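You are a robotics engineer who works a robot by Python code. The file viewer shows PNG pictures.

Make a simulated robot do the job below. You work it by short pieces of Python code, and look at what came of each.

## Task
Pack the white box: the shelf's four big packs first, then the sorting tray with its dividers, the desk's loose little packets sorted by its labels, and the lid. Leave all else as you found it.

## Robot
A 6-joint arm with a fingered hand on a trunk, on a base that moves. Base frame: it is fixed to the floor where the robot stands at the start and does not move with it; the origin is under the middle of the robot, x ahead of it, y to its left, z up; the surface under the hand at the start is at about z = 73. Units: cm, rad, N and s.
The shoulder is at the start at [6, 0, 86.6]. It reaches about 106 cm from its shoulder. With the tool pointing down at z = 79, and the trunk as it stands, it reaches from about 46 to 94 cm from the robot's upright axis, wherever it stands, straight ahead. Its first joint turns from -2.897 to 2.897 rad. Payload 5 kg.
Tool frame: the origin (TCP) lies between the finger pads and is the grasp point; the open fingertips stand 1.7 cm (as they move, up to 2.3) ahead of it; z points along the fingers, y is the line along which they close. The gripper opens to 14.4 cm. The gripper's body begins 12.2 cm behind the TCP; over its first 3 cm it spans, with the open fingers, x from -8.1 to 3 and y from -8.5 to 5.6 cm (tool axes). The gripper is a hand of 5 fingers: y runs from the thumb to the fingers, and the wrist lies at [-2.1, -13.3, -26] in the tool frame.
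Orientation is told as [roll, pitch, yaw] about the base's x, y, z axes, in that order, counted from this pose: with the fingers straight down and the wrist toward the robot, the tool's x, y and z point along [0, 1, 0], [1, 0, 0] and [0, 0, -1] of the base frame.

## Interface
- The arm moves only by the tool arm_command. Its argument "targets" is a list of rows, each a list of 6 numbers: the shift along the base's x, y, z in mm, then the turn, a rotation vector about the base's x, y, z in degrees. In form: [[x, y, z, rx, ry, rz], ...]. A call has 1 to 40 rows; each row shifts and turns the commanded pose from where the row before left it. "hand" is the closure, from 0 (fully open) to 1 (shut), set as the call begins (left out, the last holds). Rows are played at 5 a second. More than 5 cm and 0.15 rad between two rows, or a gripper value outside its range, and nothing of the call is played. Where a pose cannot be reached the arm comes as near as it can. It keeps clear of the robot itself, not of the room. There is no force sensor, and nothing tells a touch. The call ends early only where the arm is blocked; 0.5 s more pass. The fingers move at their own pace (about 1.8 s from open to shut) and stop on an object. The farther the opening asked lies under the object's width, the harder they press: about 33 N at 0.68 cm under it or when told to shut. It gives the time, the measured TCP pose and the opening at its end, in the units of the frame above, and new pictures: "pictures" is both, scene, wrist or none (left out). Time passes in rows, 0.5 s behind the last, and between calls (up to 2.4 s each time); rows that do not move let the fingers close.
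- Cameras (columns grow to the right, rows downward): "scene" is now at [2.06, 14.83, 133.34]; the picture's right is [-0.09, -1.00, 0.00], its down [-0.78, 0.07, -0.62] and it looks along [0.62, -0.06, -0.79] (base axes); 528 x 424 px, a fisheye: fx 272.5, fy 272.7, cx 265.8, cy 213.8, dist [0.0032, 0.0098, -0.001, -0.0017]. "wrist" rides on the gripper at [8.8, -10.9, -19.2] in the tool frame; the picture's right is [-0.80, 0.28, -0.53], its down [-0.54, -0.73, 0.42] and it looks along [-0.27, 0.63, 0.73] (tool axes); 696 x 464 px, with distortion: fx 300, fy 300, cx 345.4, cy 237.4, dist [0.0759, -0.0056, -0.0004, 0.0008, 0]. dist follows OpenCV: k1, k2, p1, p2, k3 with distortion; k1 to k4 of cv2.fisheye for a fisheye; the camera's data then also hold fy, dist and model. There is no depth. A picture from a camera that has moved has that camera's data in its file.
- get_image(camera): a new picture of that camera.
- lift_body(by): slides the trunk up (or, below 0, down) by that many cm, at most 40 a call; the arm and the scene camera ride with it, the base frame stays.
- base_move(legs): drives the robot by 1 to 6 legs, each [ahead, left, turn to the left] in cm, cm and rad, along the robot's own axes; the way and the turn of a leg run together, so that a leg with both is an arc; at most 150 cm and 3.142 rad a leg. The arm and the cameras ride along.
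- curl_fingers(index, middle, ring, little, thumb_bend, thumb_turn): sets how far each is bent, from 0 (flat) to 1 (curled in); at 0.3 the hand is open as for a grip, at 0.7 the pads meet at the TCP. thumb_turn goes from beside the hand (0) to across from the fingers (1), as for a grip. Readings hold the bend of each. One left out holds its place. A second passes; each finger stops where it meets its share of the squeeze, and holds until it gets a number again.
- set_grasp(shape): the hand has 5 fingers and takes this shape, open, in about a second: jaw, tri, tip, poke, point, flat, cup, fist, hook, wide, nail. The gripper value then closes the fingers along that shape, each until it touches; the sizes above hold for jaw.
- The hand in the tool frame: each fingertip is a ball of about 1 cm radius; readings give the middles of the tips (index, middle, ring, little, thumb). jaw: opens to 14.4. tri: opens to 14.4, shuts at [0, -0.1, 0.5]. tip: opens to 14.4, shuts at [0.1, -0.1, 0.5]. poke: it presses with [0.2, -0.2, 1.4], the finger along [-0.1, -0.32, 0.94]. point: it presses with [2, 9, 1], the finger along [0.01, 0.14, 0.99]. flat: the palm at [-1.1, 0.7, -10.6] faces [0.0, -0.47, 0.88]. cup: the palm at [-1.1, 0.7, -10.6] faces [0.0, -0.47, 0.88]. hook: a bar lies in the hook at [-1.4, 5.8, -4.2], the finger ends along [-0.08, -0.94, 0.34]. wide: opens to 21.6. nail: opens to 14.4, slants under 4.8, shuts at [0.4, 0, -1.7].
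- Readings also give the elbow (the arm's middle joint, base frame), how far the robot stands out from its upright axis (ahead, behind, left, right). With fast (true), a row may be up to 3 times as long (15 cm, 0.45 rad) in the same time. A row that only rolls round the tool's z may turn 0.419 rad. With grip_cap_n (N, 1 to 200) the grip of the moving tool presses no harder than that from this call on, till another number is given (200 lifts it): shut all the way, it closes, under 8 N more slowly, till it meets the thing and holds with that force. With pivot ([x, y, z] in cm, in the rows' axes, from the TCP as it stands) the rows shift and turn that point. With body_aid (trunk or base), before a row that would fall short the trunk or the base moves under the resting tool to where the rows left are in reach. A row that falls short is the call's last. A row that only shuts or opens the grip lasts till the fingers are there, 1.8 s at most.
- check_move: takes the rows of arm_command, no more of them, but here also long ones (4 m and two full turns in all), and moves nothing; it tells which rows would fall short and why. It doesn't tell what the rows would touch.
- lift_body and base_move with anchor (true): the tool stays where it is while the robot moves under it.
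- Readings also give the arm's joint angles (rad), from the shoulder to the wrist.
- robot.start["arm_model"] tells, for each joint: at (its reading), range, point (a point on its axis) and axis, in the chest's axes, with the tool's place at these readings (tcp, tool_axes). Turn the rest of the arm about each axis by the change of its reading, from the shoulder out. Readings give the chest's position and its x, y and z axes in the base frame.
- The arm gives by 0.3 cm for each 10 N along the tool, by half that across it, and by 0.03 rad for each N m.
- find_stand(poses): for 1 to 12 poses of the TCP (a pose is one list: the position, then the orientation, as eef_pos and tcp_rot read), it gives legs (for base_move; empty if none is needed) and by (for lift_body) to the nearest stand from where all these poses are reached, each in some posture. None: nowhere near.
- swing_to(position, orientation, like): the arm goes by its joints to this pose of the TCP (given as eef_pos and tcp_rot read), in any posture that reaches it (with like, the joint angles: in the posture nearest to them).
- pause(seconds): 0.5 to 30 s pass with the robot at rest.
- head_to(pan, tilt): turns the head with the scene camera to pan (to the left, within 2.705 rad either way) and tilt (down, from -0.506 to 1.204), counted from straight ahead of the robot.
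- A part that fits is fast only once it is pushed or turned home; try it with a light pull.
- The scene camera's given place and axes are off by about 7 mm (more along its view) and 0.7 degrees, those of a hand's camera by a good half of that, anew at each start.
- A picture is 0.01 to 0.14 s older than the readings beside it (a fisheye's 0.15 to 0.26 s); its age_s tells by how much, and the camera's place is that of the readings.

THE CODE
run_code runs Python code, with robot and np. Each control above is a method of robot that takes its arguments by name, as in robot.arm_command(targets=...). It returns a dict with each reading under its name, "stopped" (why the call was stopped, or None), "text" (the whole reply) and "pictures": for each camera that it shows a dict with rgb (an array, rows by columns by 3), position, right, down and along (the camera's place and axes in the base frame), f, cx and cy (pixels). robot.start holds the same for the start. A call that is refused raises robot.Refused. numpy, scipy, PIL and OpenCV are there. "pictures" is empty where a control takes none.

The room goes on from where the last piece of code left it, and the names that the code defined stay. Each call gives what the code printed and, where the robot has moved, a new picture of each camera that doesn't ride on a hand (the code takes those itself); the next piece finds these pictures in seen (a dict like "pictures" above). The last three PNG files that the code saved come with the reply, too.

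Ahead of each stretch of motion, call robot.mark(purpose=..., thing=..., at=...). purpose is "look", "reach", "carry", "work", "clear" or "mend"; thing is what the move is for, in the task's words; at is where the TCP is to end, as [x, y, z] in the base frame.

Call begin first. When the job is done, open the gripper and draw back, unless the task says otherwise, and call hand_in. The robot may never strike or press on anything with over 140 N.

Request:
begin()

```text
The code runs in /workdir/runs/start0.
clock: 0.0
eef_pos: [51.84, -14.7, 92.37]
tcp_rot: [0.0, 0.0, -0.001]
opening: 14.38
shape: jaw
bend: [0.3, 0.3, 0.3, 0.3, 0.3, 0.97]
fingertips: [[0.9, 8.14, 0.54], [-1.59, 8.12, 0.59], [-3.92, 8.3, 0.03], [-6.09, 8.01, -2.63], [0.07, -8.36, 0.31]]
joint angles: [0.48, -0.237, 0.0, 1.991, 0.124, 0.976, -0.918]
elbow: [1.81, 2.08, 121.64]
trunk travel left (down, up): [-27.5, 31.5]
robot x, y, heading: [-0.23, 0.16, 0.001]
stands out: [62.6, 31.9, 31.9, 31.9]
chest position: [0.05, -0.03, 86.69]
chest axes: [[1.0, 0.0, -0.0004], [0.0, 1.0, -0.0001], [0.0004, 0.0001, 1.0]]
head pan, tilt: [-0.094, 0.904]
at 0 s; pictures: scene
```

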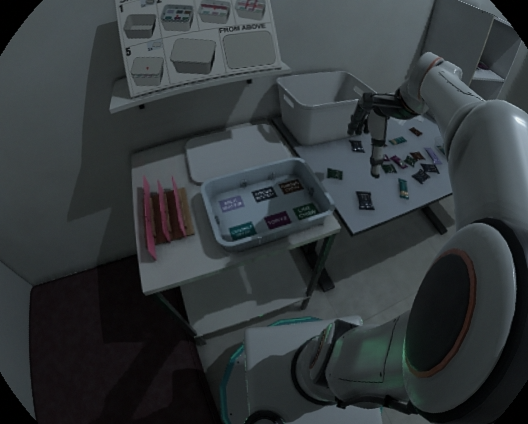

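```python
import numpy as np, cv2, os
from PIL import Image
print(robot.start.keys())
print(robot.start['arm_model'])
print({k:v for k,v in robot.start['pictures']['scene'].items() if k!='rgb'})
def save(img,name,s=1,gamma=1.0,crop=None):
    im=img
    if crop is not None:
        x0,y0,x1,y1=crop; im=im[y0:y1,x0:x1]
    im=(255*(im/255.0)**gamma).clip(0,255).astype(np.uint8)
    if s!=1: im=cv2.resize(im,None,fx=s,fy=s,interpolation=cv2.INTER_CUBIC)
    Image.fromarray(im).save(name)
r=robot.get_image(camera='scene'); S0=r['pictures']['scene']
r=robot.get_image(camera='wrist'); W0=r['pictures']['wrist']
print({k:v for k,v in W0.items() if k!='rgb'})
save(S0['rgb'],'s0.png',3,0.6)
save(W0['rgb'],'w0.png',2,0.7)
print(os.getcwd())
```

```text
dict_keys(['stopped', 'text', 'clock', 'eef_pos', 'tcp_rot', 'opening', 'shape', 'bend', 'fingertips', 'joint angles', 'elbow', 'trunk travel left (down, up)', 'robot x, y, heading', 'stands out', 'chest position', 'chest axes', 'head pan, tilt', 'pictures', 'arm_model'])
{'at': [0.47962, -0.23702, 0.0, 1.99107, 0.12409, 0.97564, -0.91735], 'range': [[-2.86234, 2.86234], [-1.46608, 2.05949], [0.0, 0.0], [0.03491, 2.56563], [-2.86234, 2.86234], [-2.86234, 2.86234], [-3.00197, 3.00197]], 'point': [[5.97, -0.01, -17.14], [5.97, -0.01, 0.03], [3.75, 1.14, 10.34], [1.96, 2.07, 35.33], [14.04, -4.22, 36.79], [38.38, -16.88, 31.71], [42.6, -16.88, 26.12]], 'axis': [[0.0004, 0.0001, -1.0], [0.4615, 0.8872, 0.0003], [0.0, 0.0, 0.0], [0.4615, 0.8872, 0.0003], [0.8724, -0.4537, -0.182], [0.8501, 0.5264, 0.0145], [0.6021, -0.0001, -0.7984]], 'slides': [False, False, False, False, False, False, False], 'tcp': [51.72, -14.75, 5.7], 'tool_axes': [[0.0001, 1.0, -0.0001], [1.0, -0.0001, 0.0003], [0.0003, -0.0001, -1.0]]}
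{'position': array([  2.06,  14.83, 133.34]), 'right': array([-9.470e-02, -9.955e-01,  1.000e-04]), 'down': array([-0.7824,  0.0743, -0.6184]), 'along': array([ 0.6156, -0.0586, -0.7859]), 'f': 272.5, 'cx': 265.8, 'cy': 213.8, 'fy': 272.7, 'dist': array([ 0.0032,  0.0098, -0.001 , -0.0017]), 'model': 'fisheye', 'age_s': 0.166}
{'position': array([ 40.88,  -6.05, 111.39]), 'right': array([ 0.2835, -0.7971,  0.5332]), 'down': array([-0.7258, -0.5417, -0.4239]), 'along': array([ 0.6268, -0.2669, -0.7321]), 'f': 300.0, 'cx': 345.4, 'cy': 237.4, 'fy': 300.0, 'dist': array([ 0.0759, -0.0056, -0.0004,  0.0008,  0.    ]), 'model': 'radial', 'age_s': 0.044}
/workdir/runs/start0
at 0 s; pictures: s0.png, w0.png
```

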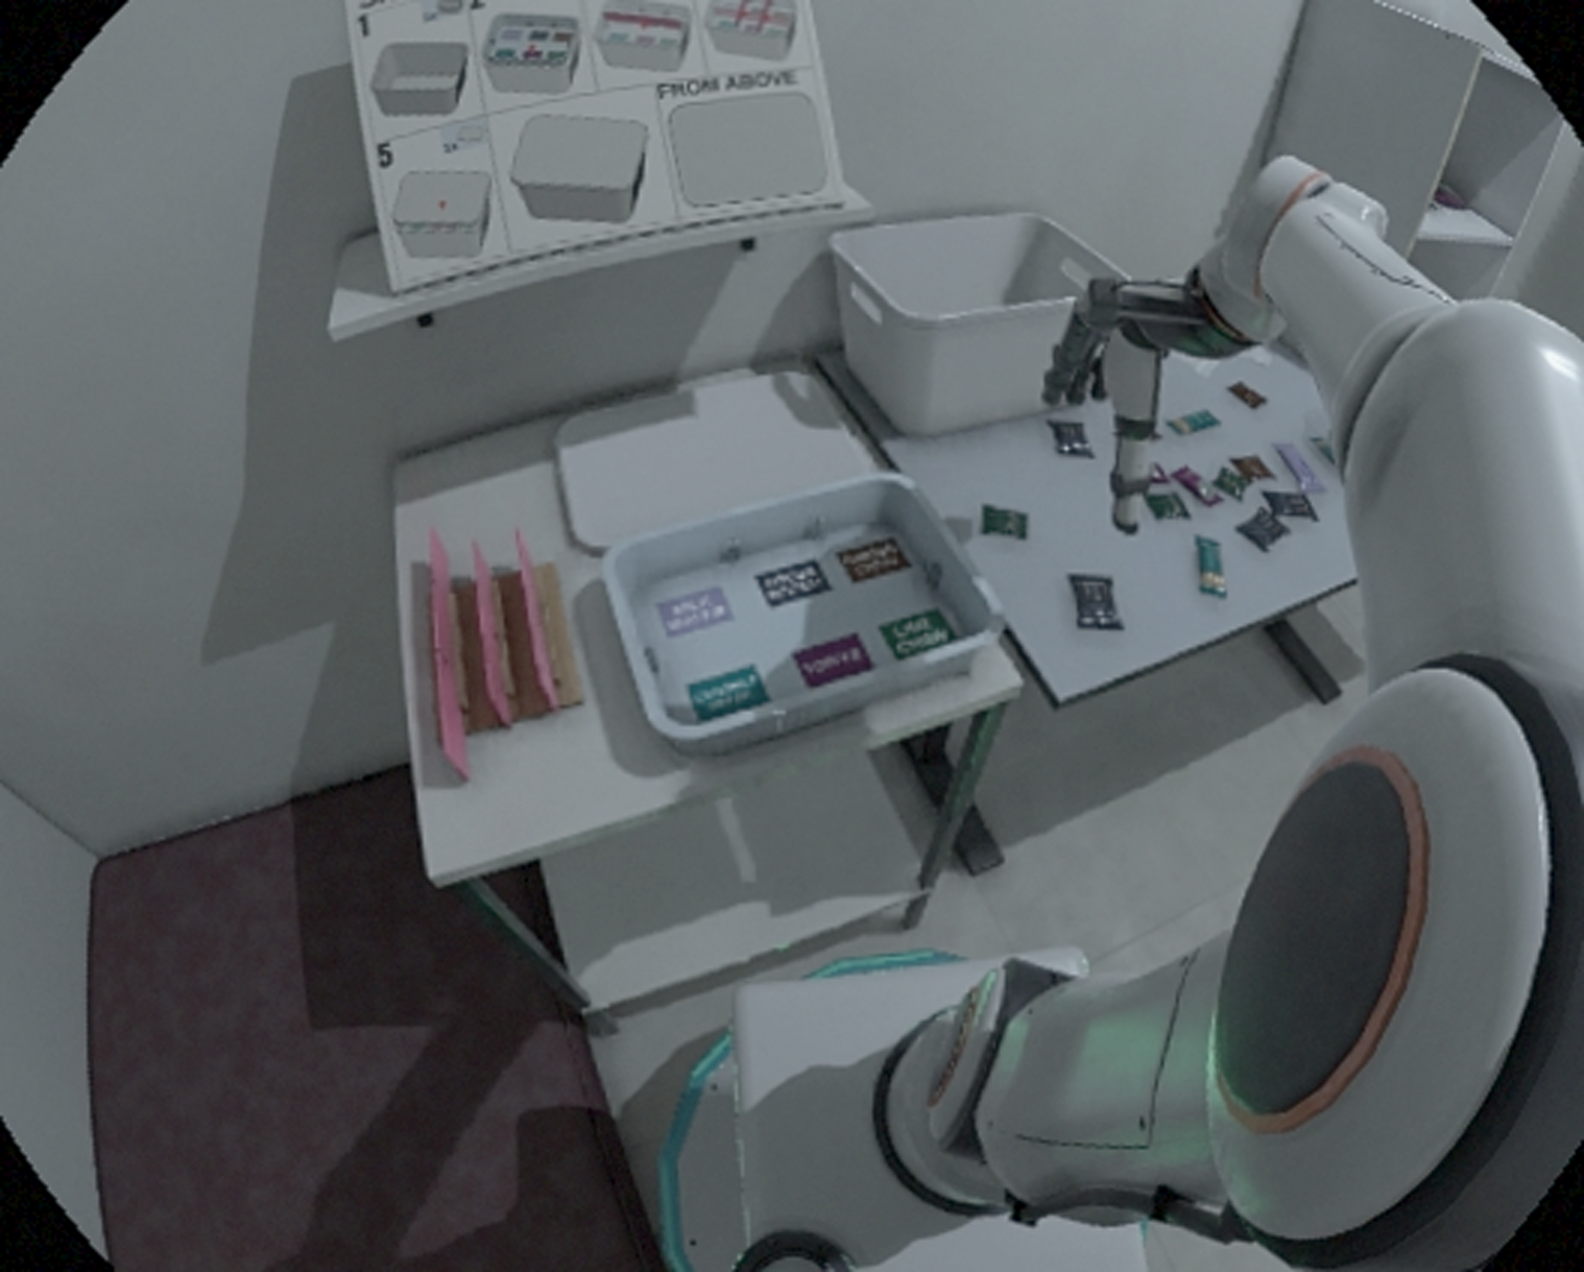

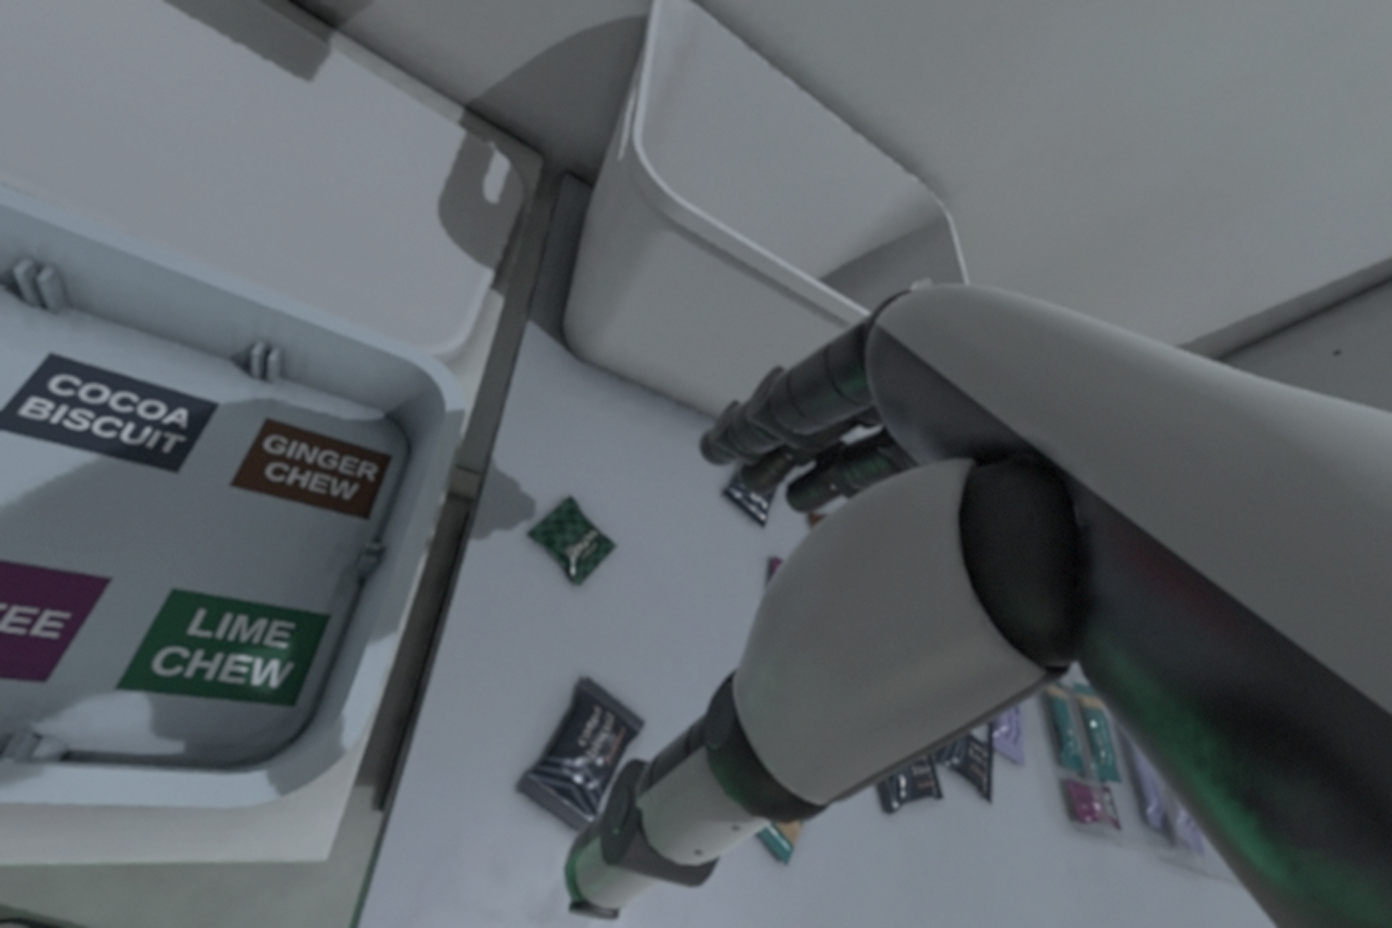

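```python
robot.mark(purpose="look",thing="instruction sheet",at=[51.84,-14.7,92.37])
r=robot.head_to(pan=0.0,tilt=0.3); S1=r['pictures']['scene']; print(r['text'])
save(S1['rgb'],'s1.png',5,0.6,crop=(100,80,360,300))
robot.mark(purpose="look",thing="shelf with the big packs",at=[51.84,-14.7,92.37])
r=robot.head_to(pan=-0.9,tilt=0.5); S2=r['pictures']['scene']; print(r['text'])
save(S2['rgb'],'s2.png',3,0.6)
```

```text
clock: 1.4
eef_pos: [51.84, -14.7, 92.37]
tcp_rot: [0.0, 0.0, -0.001]
opening: 14.38
shape: jaw
bend: [0.3, 0.3, 0.3, 0.3, 0.3, 0.97]
fingertips: [[0.9, 8.14, 0.54], [-1.59, 8.12, 0.59], [-3.92, 8.3, 0.03], [-6.09, 8.01, -2.63], [0.07, -8.36, 0.31]]
joint angles: [0.48, -0.237, 0.0, 1.991, 0.124, 0.976, -0.918]
elbow: [1.81, 2.08, 121.64]
trunk travel left (down, up): [-27.5, 31.5]
robot x, y, heading: [-0.23, 0.16, 0.001]
stands out: [62.6, 31.9, 31.9, 31.9]
chest position: [0.05, -0.03, 86.69]
chest axes: [[1.0, 0.0, -0.0004], [0.0, 1.0, -0.0001], [0.0004, 0.0001, 1.0]]
head pan, tilt: [0.0, 0.3]
clock: 3.0
eef_pos: [51.84, -14.7, 92.37]
tcp_rot: [0.0, 0.0, -0.001]
opening: 14.38
shape: jaw
bend: [0.3, 0.3, 0.3, 0.3, 0.3, 0.97]
fingertips: [[0.9, 8.14, 0.54], [-1.59, 8.12, 0.59], [-3.92, 8.3, 0.03], [-6.09, 8.01, -2.63], [0.07, -8.36, 0.31]]
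joint angles: [0.48, -0.237, 0.0, 1.991, 0.124, 0.976, -0.918]
elbow: [1.81, 2.08, 121.64]
trunk travel left (down, up): [-27.5, 31.5]
robot x, y, heading: [-0.23, 0.16, 0.001]
stands out: [62.6, 31.9, 31.9, 31.9]
chest position: [0.05, -0.03, 86.69]
chest axes: [[1.0, 0.0, -0.0004], [0.0, 1.0, -0.0001], [0.0004, 0.0001, 1.0]]
head pan, tilt: [-0.901, 0.499]
at 3 s; pictures: scene, s1.png, s2.png
```

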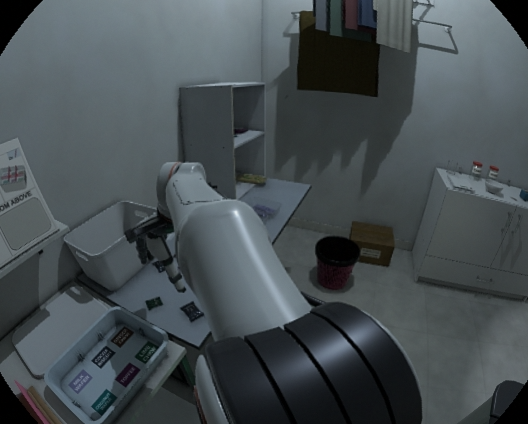

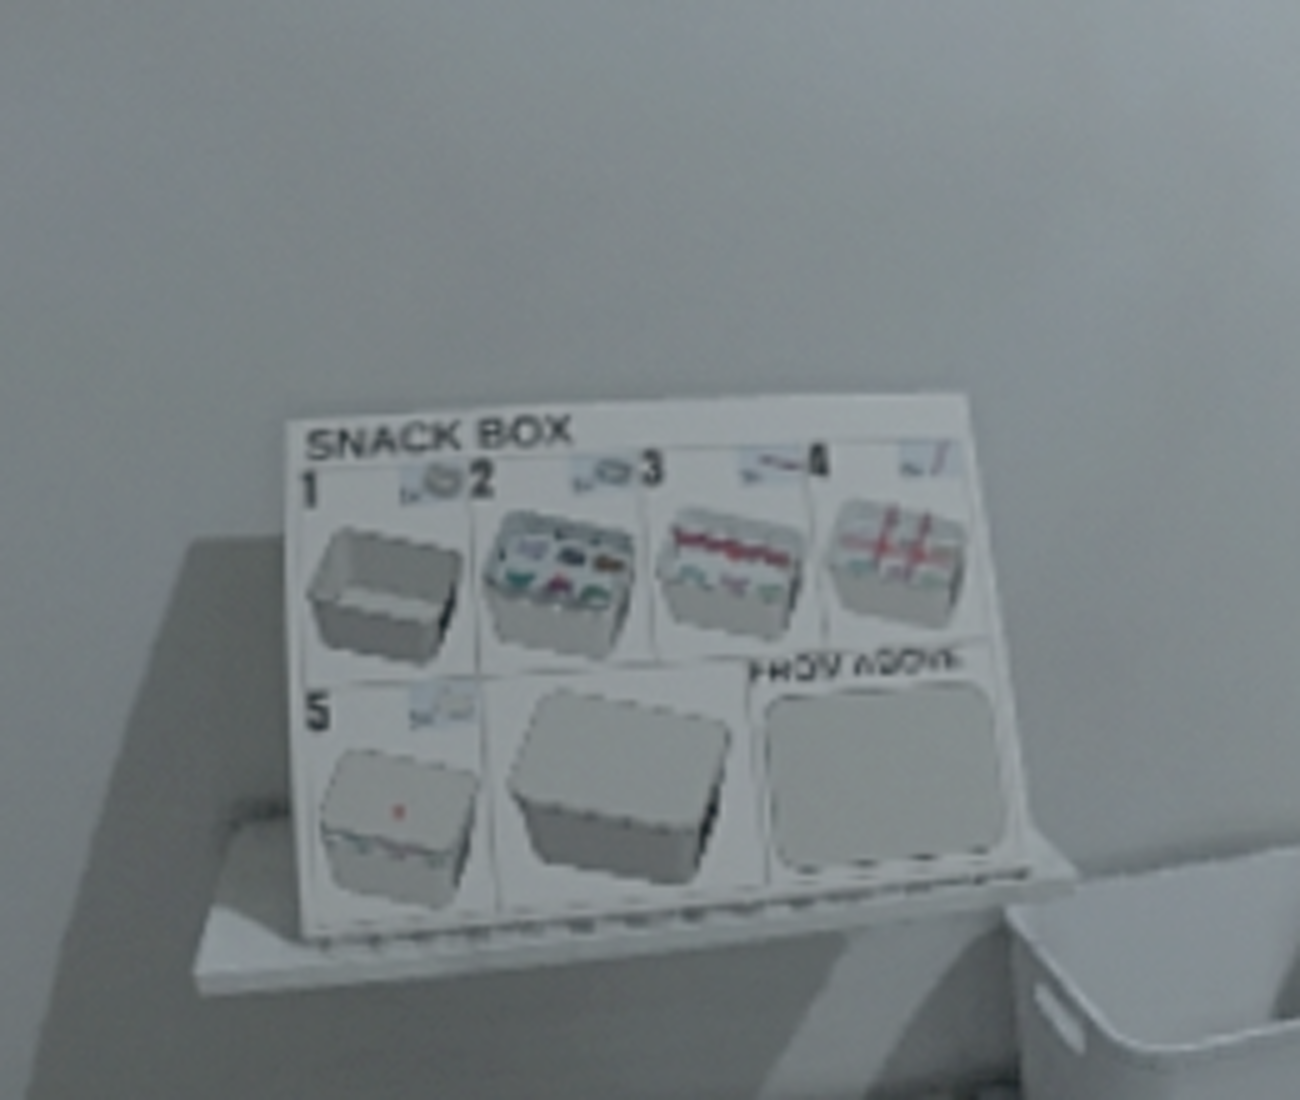

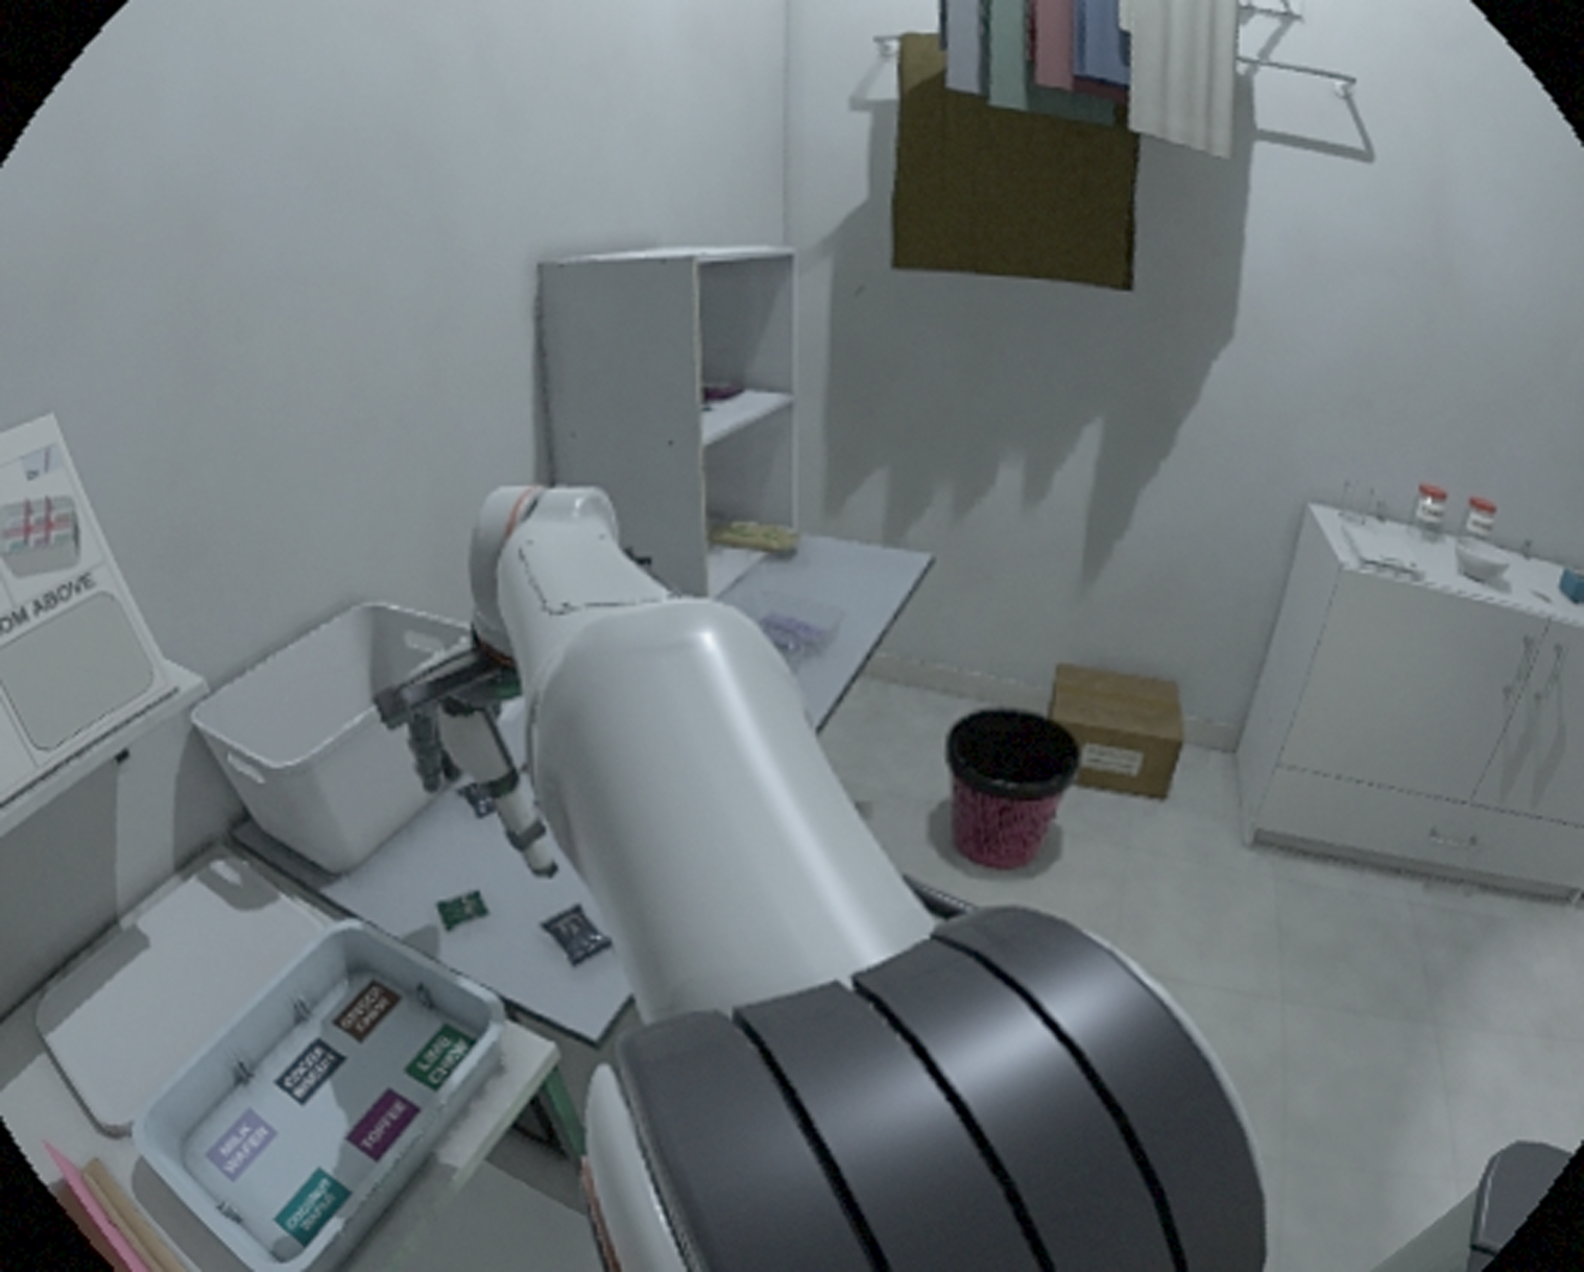

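```python
from scipy.spatial.transform import Rotation as Rot
def camR(c):
    R=np.array([c['right'],c['down'],c['along']],float).T
    u,s,vt=np.linalg.svd(R); return u@vt
def K_(c): return np.array([[c['f'],0,c['cx']],[0,c.get('fy',c['f']),c['cy']],[0,0,1.]])
def rays(c,uv):
    uv=np.atleast_2d(np.array(uv,float))
    if c['model']=='fisheye':
        x=(uv[:,0]-c['cx'])/c['f']; y=(uv[:,1]-c['cy'])/c['fy']
        td=np.hypot(x,y); k=c['dist']; t=td.copy()
        for _ in range(20): t=td/(1+k[0]*t**2+k[1]*t**4+k[2]*t**6+k[3]*t**8)
        s=np.sin(t)/np.maximum(td,1e-9)
        d=np.c_[x*s,y*s,np.cos(t)]
    else:
        p=cv2.undistortPoints(uv.reshape(-1,1,2),K_(c),np.array(c['dist'])).reshape(-1,2)
        d=np.c_[p,np.ones(len(p))]; d/=np.linalg.norm(d,axis=1)[:,None]
    return d@camR(c).T
def onz(c,uv,z):
    d=rays(c,uv); p=np.array(c['position'],float)
    t=(z-p[2])/d[:,2]; return p+d*t[:,None]
def proj(c,P):
    P=np.atleast_2d(np.array(P,float)); q=(P-np.array(c['position']))@camR(c)
    if c['model']=='fisheye':
        r=np.hypot(q[:,0],q[:,1]); t=np.arctan2(r,q[:,2]); k=c['dist']
        td=t*(1+k[0]*t**2+k[1]*t**4+k[2]*t**6+k[3]*t**8); s=td/np.maximum(r,1e-9)
        return np.c_[c['cx']+c['f']*q[:,0]*s,c['cy']+c['fy']*q[:,1]*s]
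    k=c['dist']; z=np.maximum(q[:,2],1e-3); x=q[:,0]/z; y=q[:,1]/z; r2=x*x+y*y
    bad=(q[:,2]<=0)|(r2>4)
    f=1+k[0]*r2+k[1]*r2*r2+k[4]*r2**3
    xd=x*f+2*k[2]*x*y+k[3]*(r2+2*x*x); yd=y*f+k[2]*(r2+2*y*y)+2*k[3]*x*y
    o=np.c_[c['cx']+c['f']*xd,c['cy']+c['fy']*yd]; o[bad]=-1e4
    return o
def tri(obs):
    A=np.zeros((3,3)); b=np.zeros(3)
    for c,uv in obs:
        d=rays(c,uv)[0]; M=np.eye(3)-np.outer(d,d); A+=M; b+=M@np.array(c['position'])
    P=np.linalg.solve(A,b)
    return P,[np.round(proj(c,P)[0]-np.array(uv),1) for c,uv in obs]
def up(uv,s,crop=(0,0)):
    uv=np.array(uv,float); return (uv+0.5)/s-0.5+np.array(crop[:2])
def ortho(c,z,xr,yr,ppc=10,gamma=0.6,name=None,grid=5):
    xs=np.arange(xr[1],xr[0],-1/ppc); ys=np.arange(yr[1],yr[0],-1/ppc)
    X,Y=np.meshgrid(xs,ys,indexing='ij'); P=np.c_[X.ravel(),Y.ravel(),np.full(X.size,z)]
    uv=proj(c,P).astype(np.float32).reshape(len(xs),len(ys),2)
    im=cv2.remap(c['rgb'],uv[...,0],uv[...,1],cv2.INTER_CUBIC)
    im=(255*(im/255.0)**gamma).clip(0,255).astype(np.uint8)
    if grid:
        ov=im.copy()
        for x in np.arange(np.ceil(xr[0]/grid)*grid,xr[1],grid):
            v=int(round((xr[1]-x)*ppc)); cv2.line(ov,(0,v),(im.shape[1],v),(255,255,0),1)
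        for y in np.arange(np.ceil(yr[0]/grid)*grid,yr[1],grid):
            u=int(round((yr[1]-y)*ppc)); cv2.line(ov,(u,0),(u,im.shape[0]),(255,255,0),1)
        im=cv2.addWeighted(im,0.8,ov,0.2,0)
        for x in np.arange(np.ceil(xr[0]/grid)*grid,xr[1],grid):
            v=int(round((xr[1]-x)*ppc)); cv2.putText(im,'%g'%x,(2,v-2),0,0.4,(255,255,0),1)
        for y in np.arange(np.ceil(yr[0]/grid)*grid,yr[1],grid):
            u=int(round((yr[1]-y)*ppc)); cv2.putText(im,'%g'%y,(u+2,12),0,0.4,(255,255,0),1)
    if name: Image.fromarray(im).save(name)
    return im
np.set_printoptions(precision=2,suppress=True,linewidth=150)
# triangulate
for n,a,b in [('green',(1004,521),(571,541)),('cocoa',(1096,601),(581,753)),('lime lbl',(918,636),(226,647)),('ginger lbl',(874,560),(313,468)),('cocoa lbl',(792,582),(110,412)),('cart corner',(1020,682),(328,860)),('cart back corner',(806,358),(542,156)),('desk back corner',(812,357),(566,174))]:
    print(n,tri([(S0,up(a,3)),(W0,up(b,2))]))
ortho(S0,73,(10,110),(-70,60),10,name='o0.png')
ortho(S2,73,(-30,110),(-170,40),7,name='o2.png',grid=10)
```

```text
green (array([ 60.52, -12.43,  76.27]), [array([0.8, 0.4]), array([-1. , -1.9])])
cocoa (array([ 49.39, -18.86,  75.94]), [array([0., 0.]), array([-0., -0.])])
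lime lbl (array([47.34, -0.71, 74.97]), [array([0.6, 0.4]), array([-0.9, -1.9])])
ginger lbl (array([56.81,  1.96, 75.38]), [array([0.6, 0.5]), array([-0.5, -2.1])])
cocoa lbl (array([54.7 , 10.18, 75.11]), [array([0.9, 1. ]), array([-0.9, -3.9])])
cart corner (array([41.62, -9.55, 74.41]), [array([1.6, 0.3]), array([-3. , -4.1])])
cart back corner (array([91.63,  5.27, 76.93]), [array([0.2, 0.8]), array([ 0.7, -1.8])])
desk back corner (array([97.03,  3.85, 73.52]), [array([0.2, 1. ]), array([ 0.8, -2.3])])
at 3 s; pictures: o0.png, o2.png
```

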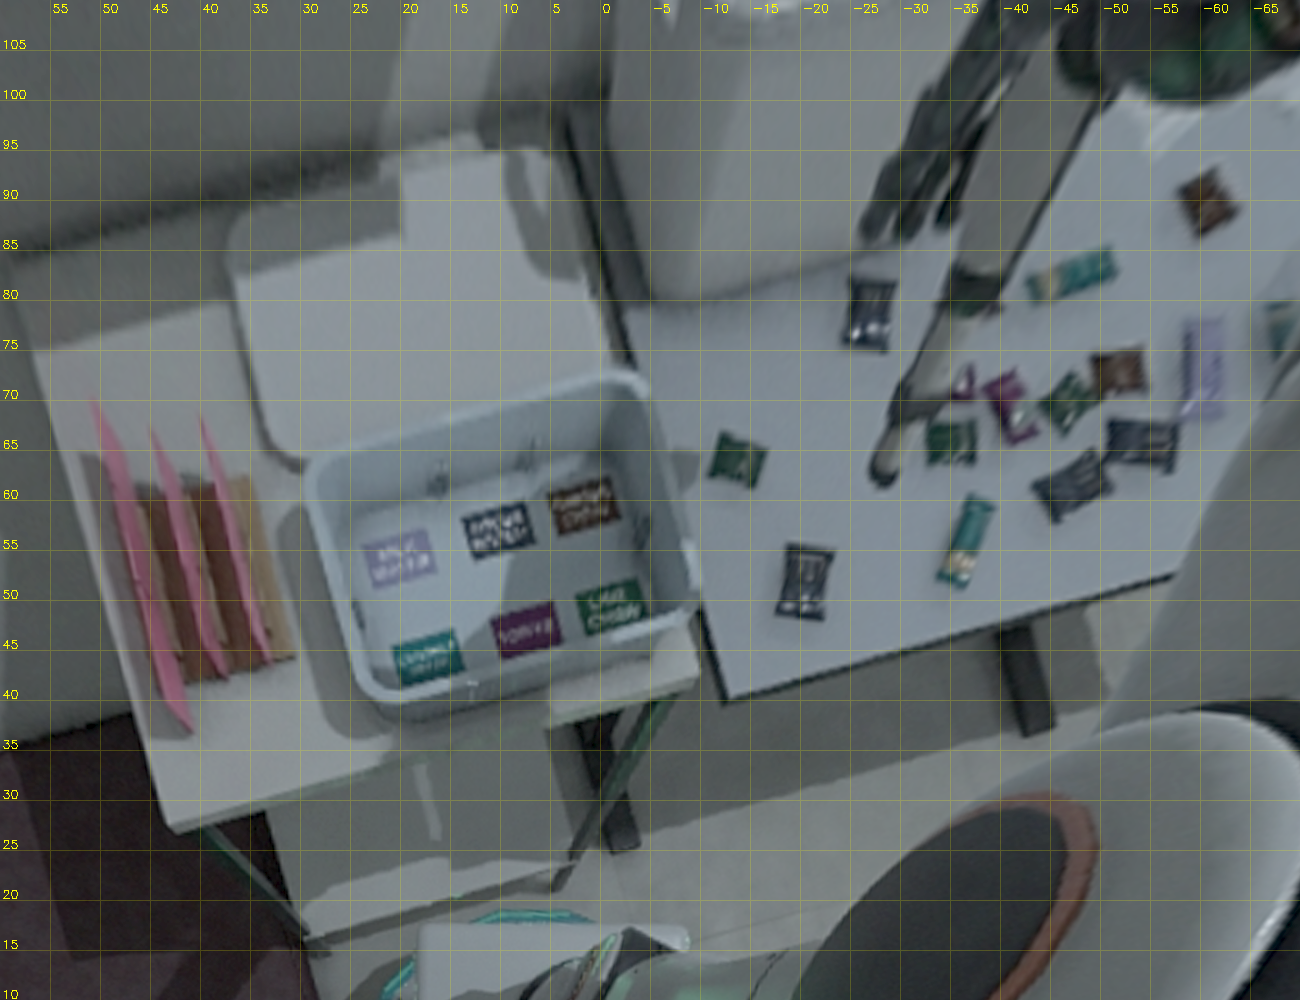

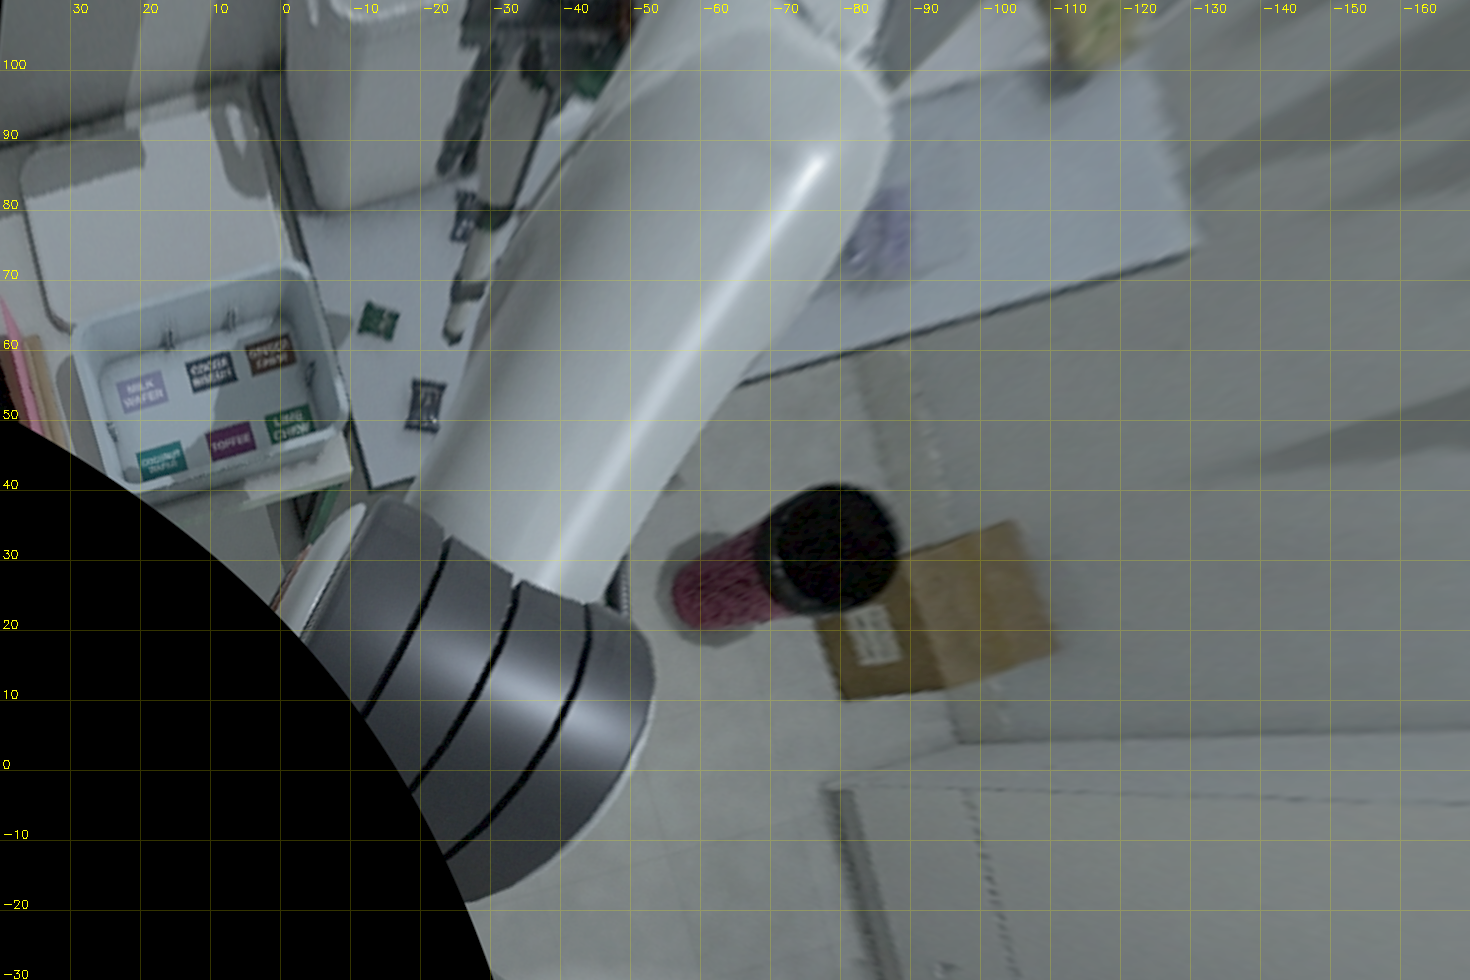

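```python
print(onz(S2,up([(1005,855),(1250,840),(1165,797),(1062,785),(1235,752),(860,675),(1580,895)],3),0))
robot.mark(purpose="look",thing="floor on the way to the shelf",at=[51.84,-14.7,92.37])
r=robot.head_to(pan=-1.9,tilt=0.7); S3=r['pictures']['scene']
save(S3['rgb'],'s3.png',2,0.6)
print({k:v for k,v in S3.items() if k!='rgb'})
ortho(S3,0,(-150,100),(-250,50),4,name='o3.png',grid=20);
```

```text
[[  49.13 -135.35    0.  ]
 [  -5.61 -177.62    0.  ]
 [  21.32 -181.98    0.  ]
 [  48.52 -169.85    0.  ]
 [   7.87 -217.02   -0.  ]
 [ 126.3  -183.99    0.  ]
 [-113.97 -209.7     0.  ]]
{'position': array([ -8.91,   6.96, 135.11]), 'right': array([-0.95,  0.32,  0.  ]), 'down': array([ 0.21,  0.61, -0.77]), 'along': array([-0.25, -0.72, -0.64]), 'f': 272.5, 'cx': 265.8, 'cy': 213.8, 'fy': 272.7, 'dist': array([ 0.  ,  0.01, -0.  , -0.  ]), 'model': 'fisheye', 'age_s': 0.16}
at 5 s; pictures: scene, s3.png, o3.png
```

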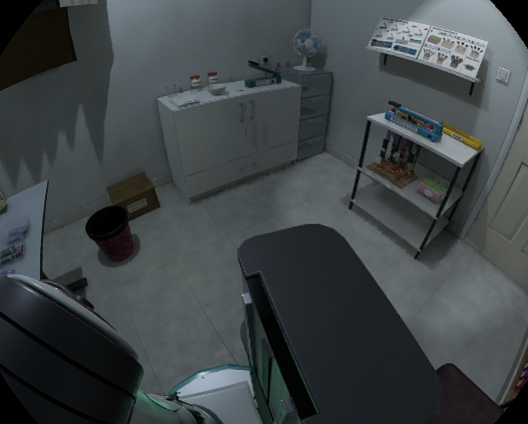

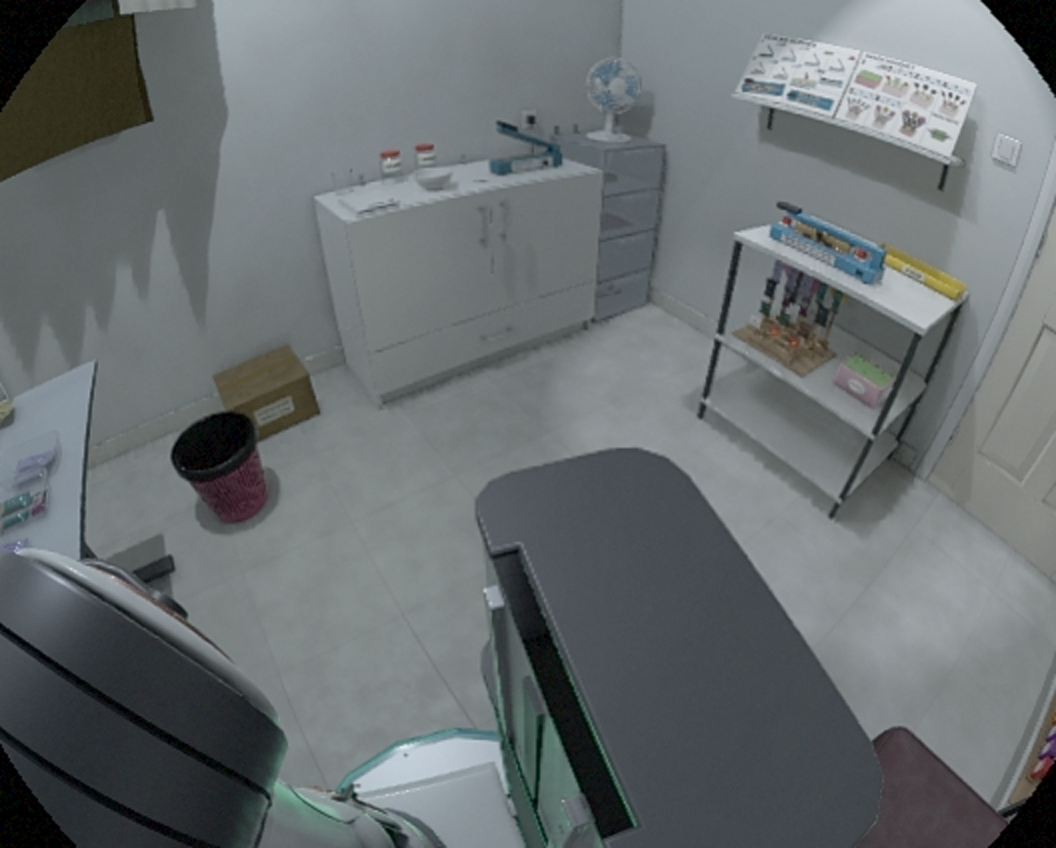

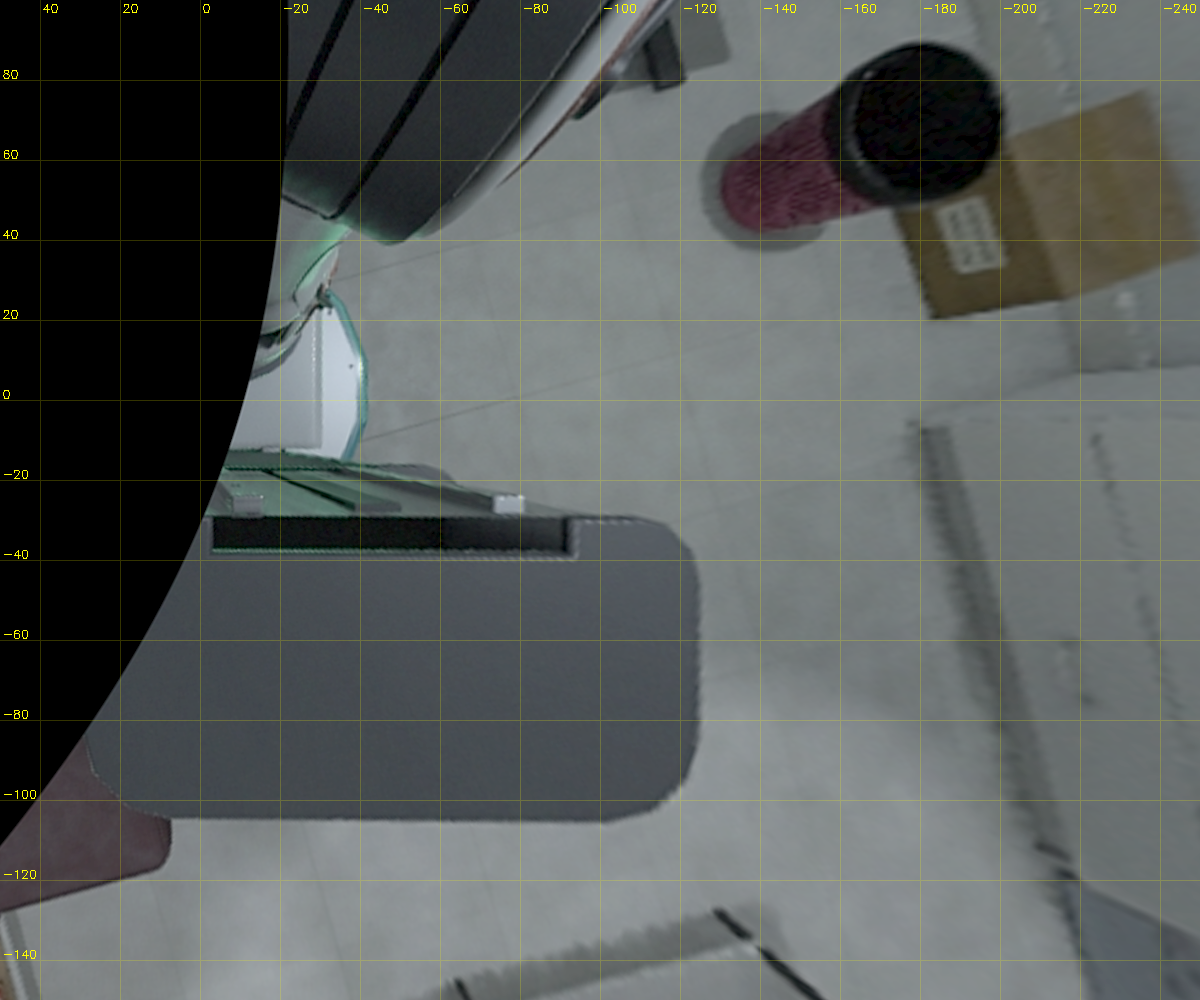

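```python
robot.mark(purpose="reach",thing="big packs on the shelf",at=[76.6,-109.5,92.4])
r=robot.head_to(pan=-0.15,tilt=0.55)
S4=r['pictures']['scene']
r=robot.base_move(legs=[[24.8,-94.8,0.0]]); print(r['text'])
S5=robot.get_image(camera='scene')['pictures']['scene']
W5=robot.get_image(camera='wrist')['pictures']['wrist']
save(S5['rgb'],'s5.png',3,0.6); save(W5['rgb'],'w5.png',2,0.7)
```

```text
clock: 11.8
eef_pos: [76.47, -109.65, 92.09]
tcp_rot: [0.002, 0.001, -0.003]
opening: 14.38
shape: jaw
bend: [0.3, 0.3, 0.3, 0.3, 0.3, 0.97]
fingertips: [[0.9, 8.14, 0.54], [-1.59, 8.12, 0.59], [-3.92, 8.3, 0.03], [-6.09, 8.01, -2.63], [0.07, -8.36, 0.31]]
joint angles: [0.48, -0.236, 0.0, 1.99, 0.126, 0.977, -0.918]
elbow: [26.94, -92.65, 121.84]
trunk travel left (down, up): [-27.5, 31.5]
robot x, y, heading: [24.62, -94.75, -0.002]
stands out: [62.6, 31.9, 31.9, 31.9]
chest position: [24.81, -94.75, 86.53]
chest axes: [[1.0, -0.0029, -0.0006], [0.0029, 1.0, 0.0003], [0.0006, -0.0003, 1.0]]
head pan, tilt: [-0.152, 0.55]
at 12 s; pictures: scene, s5.png, w5.png
```

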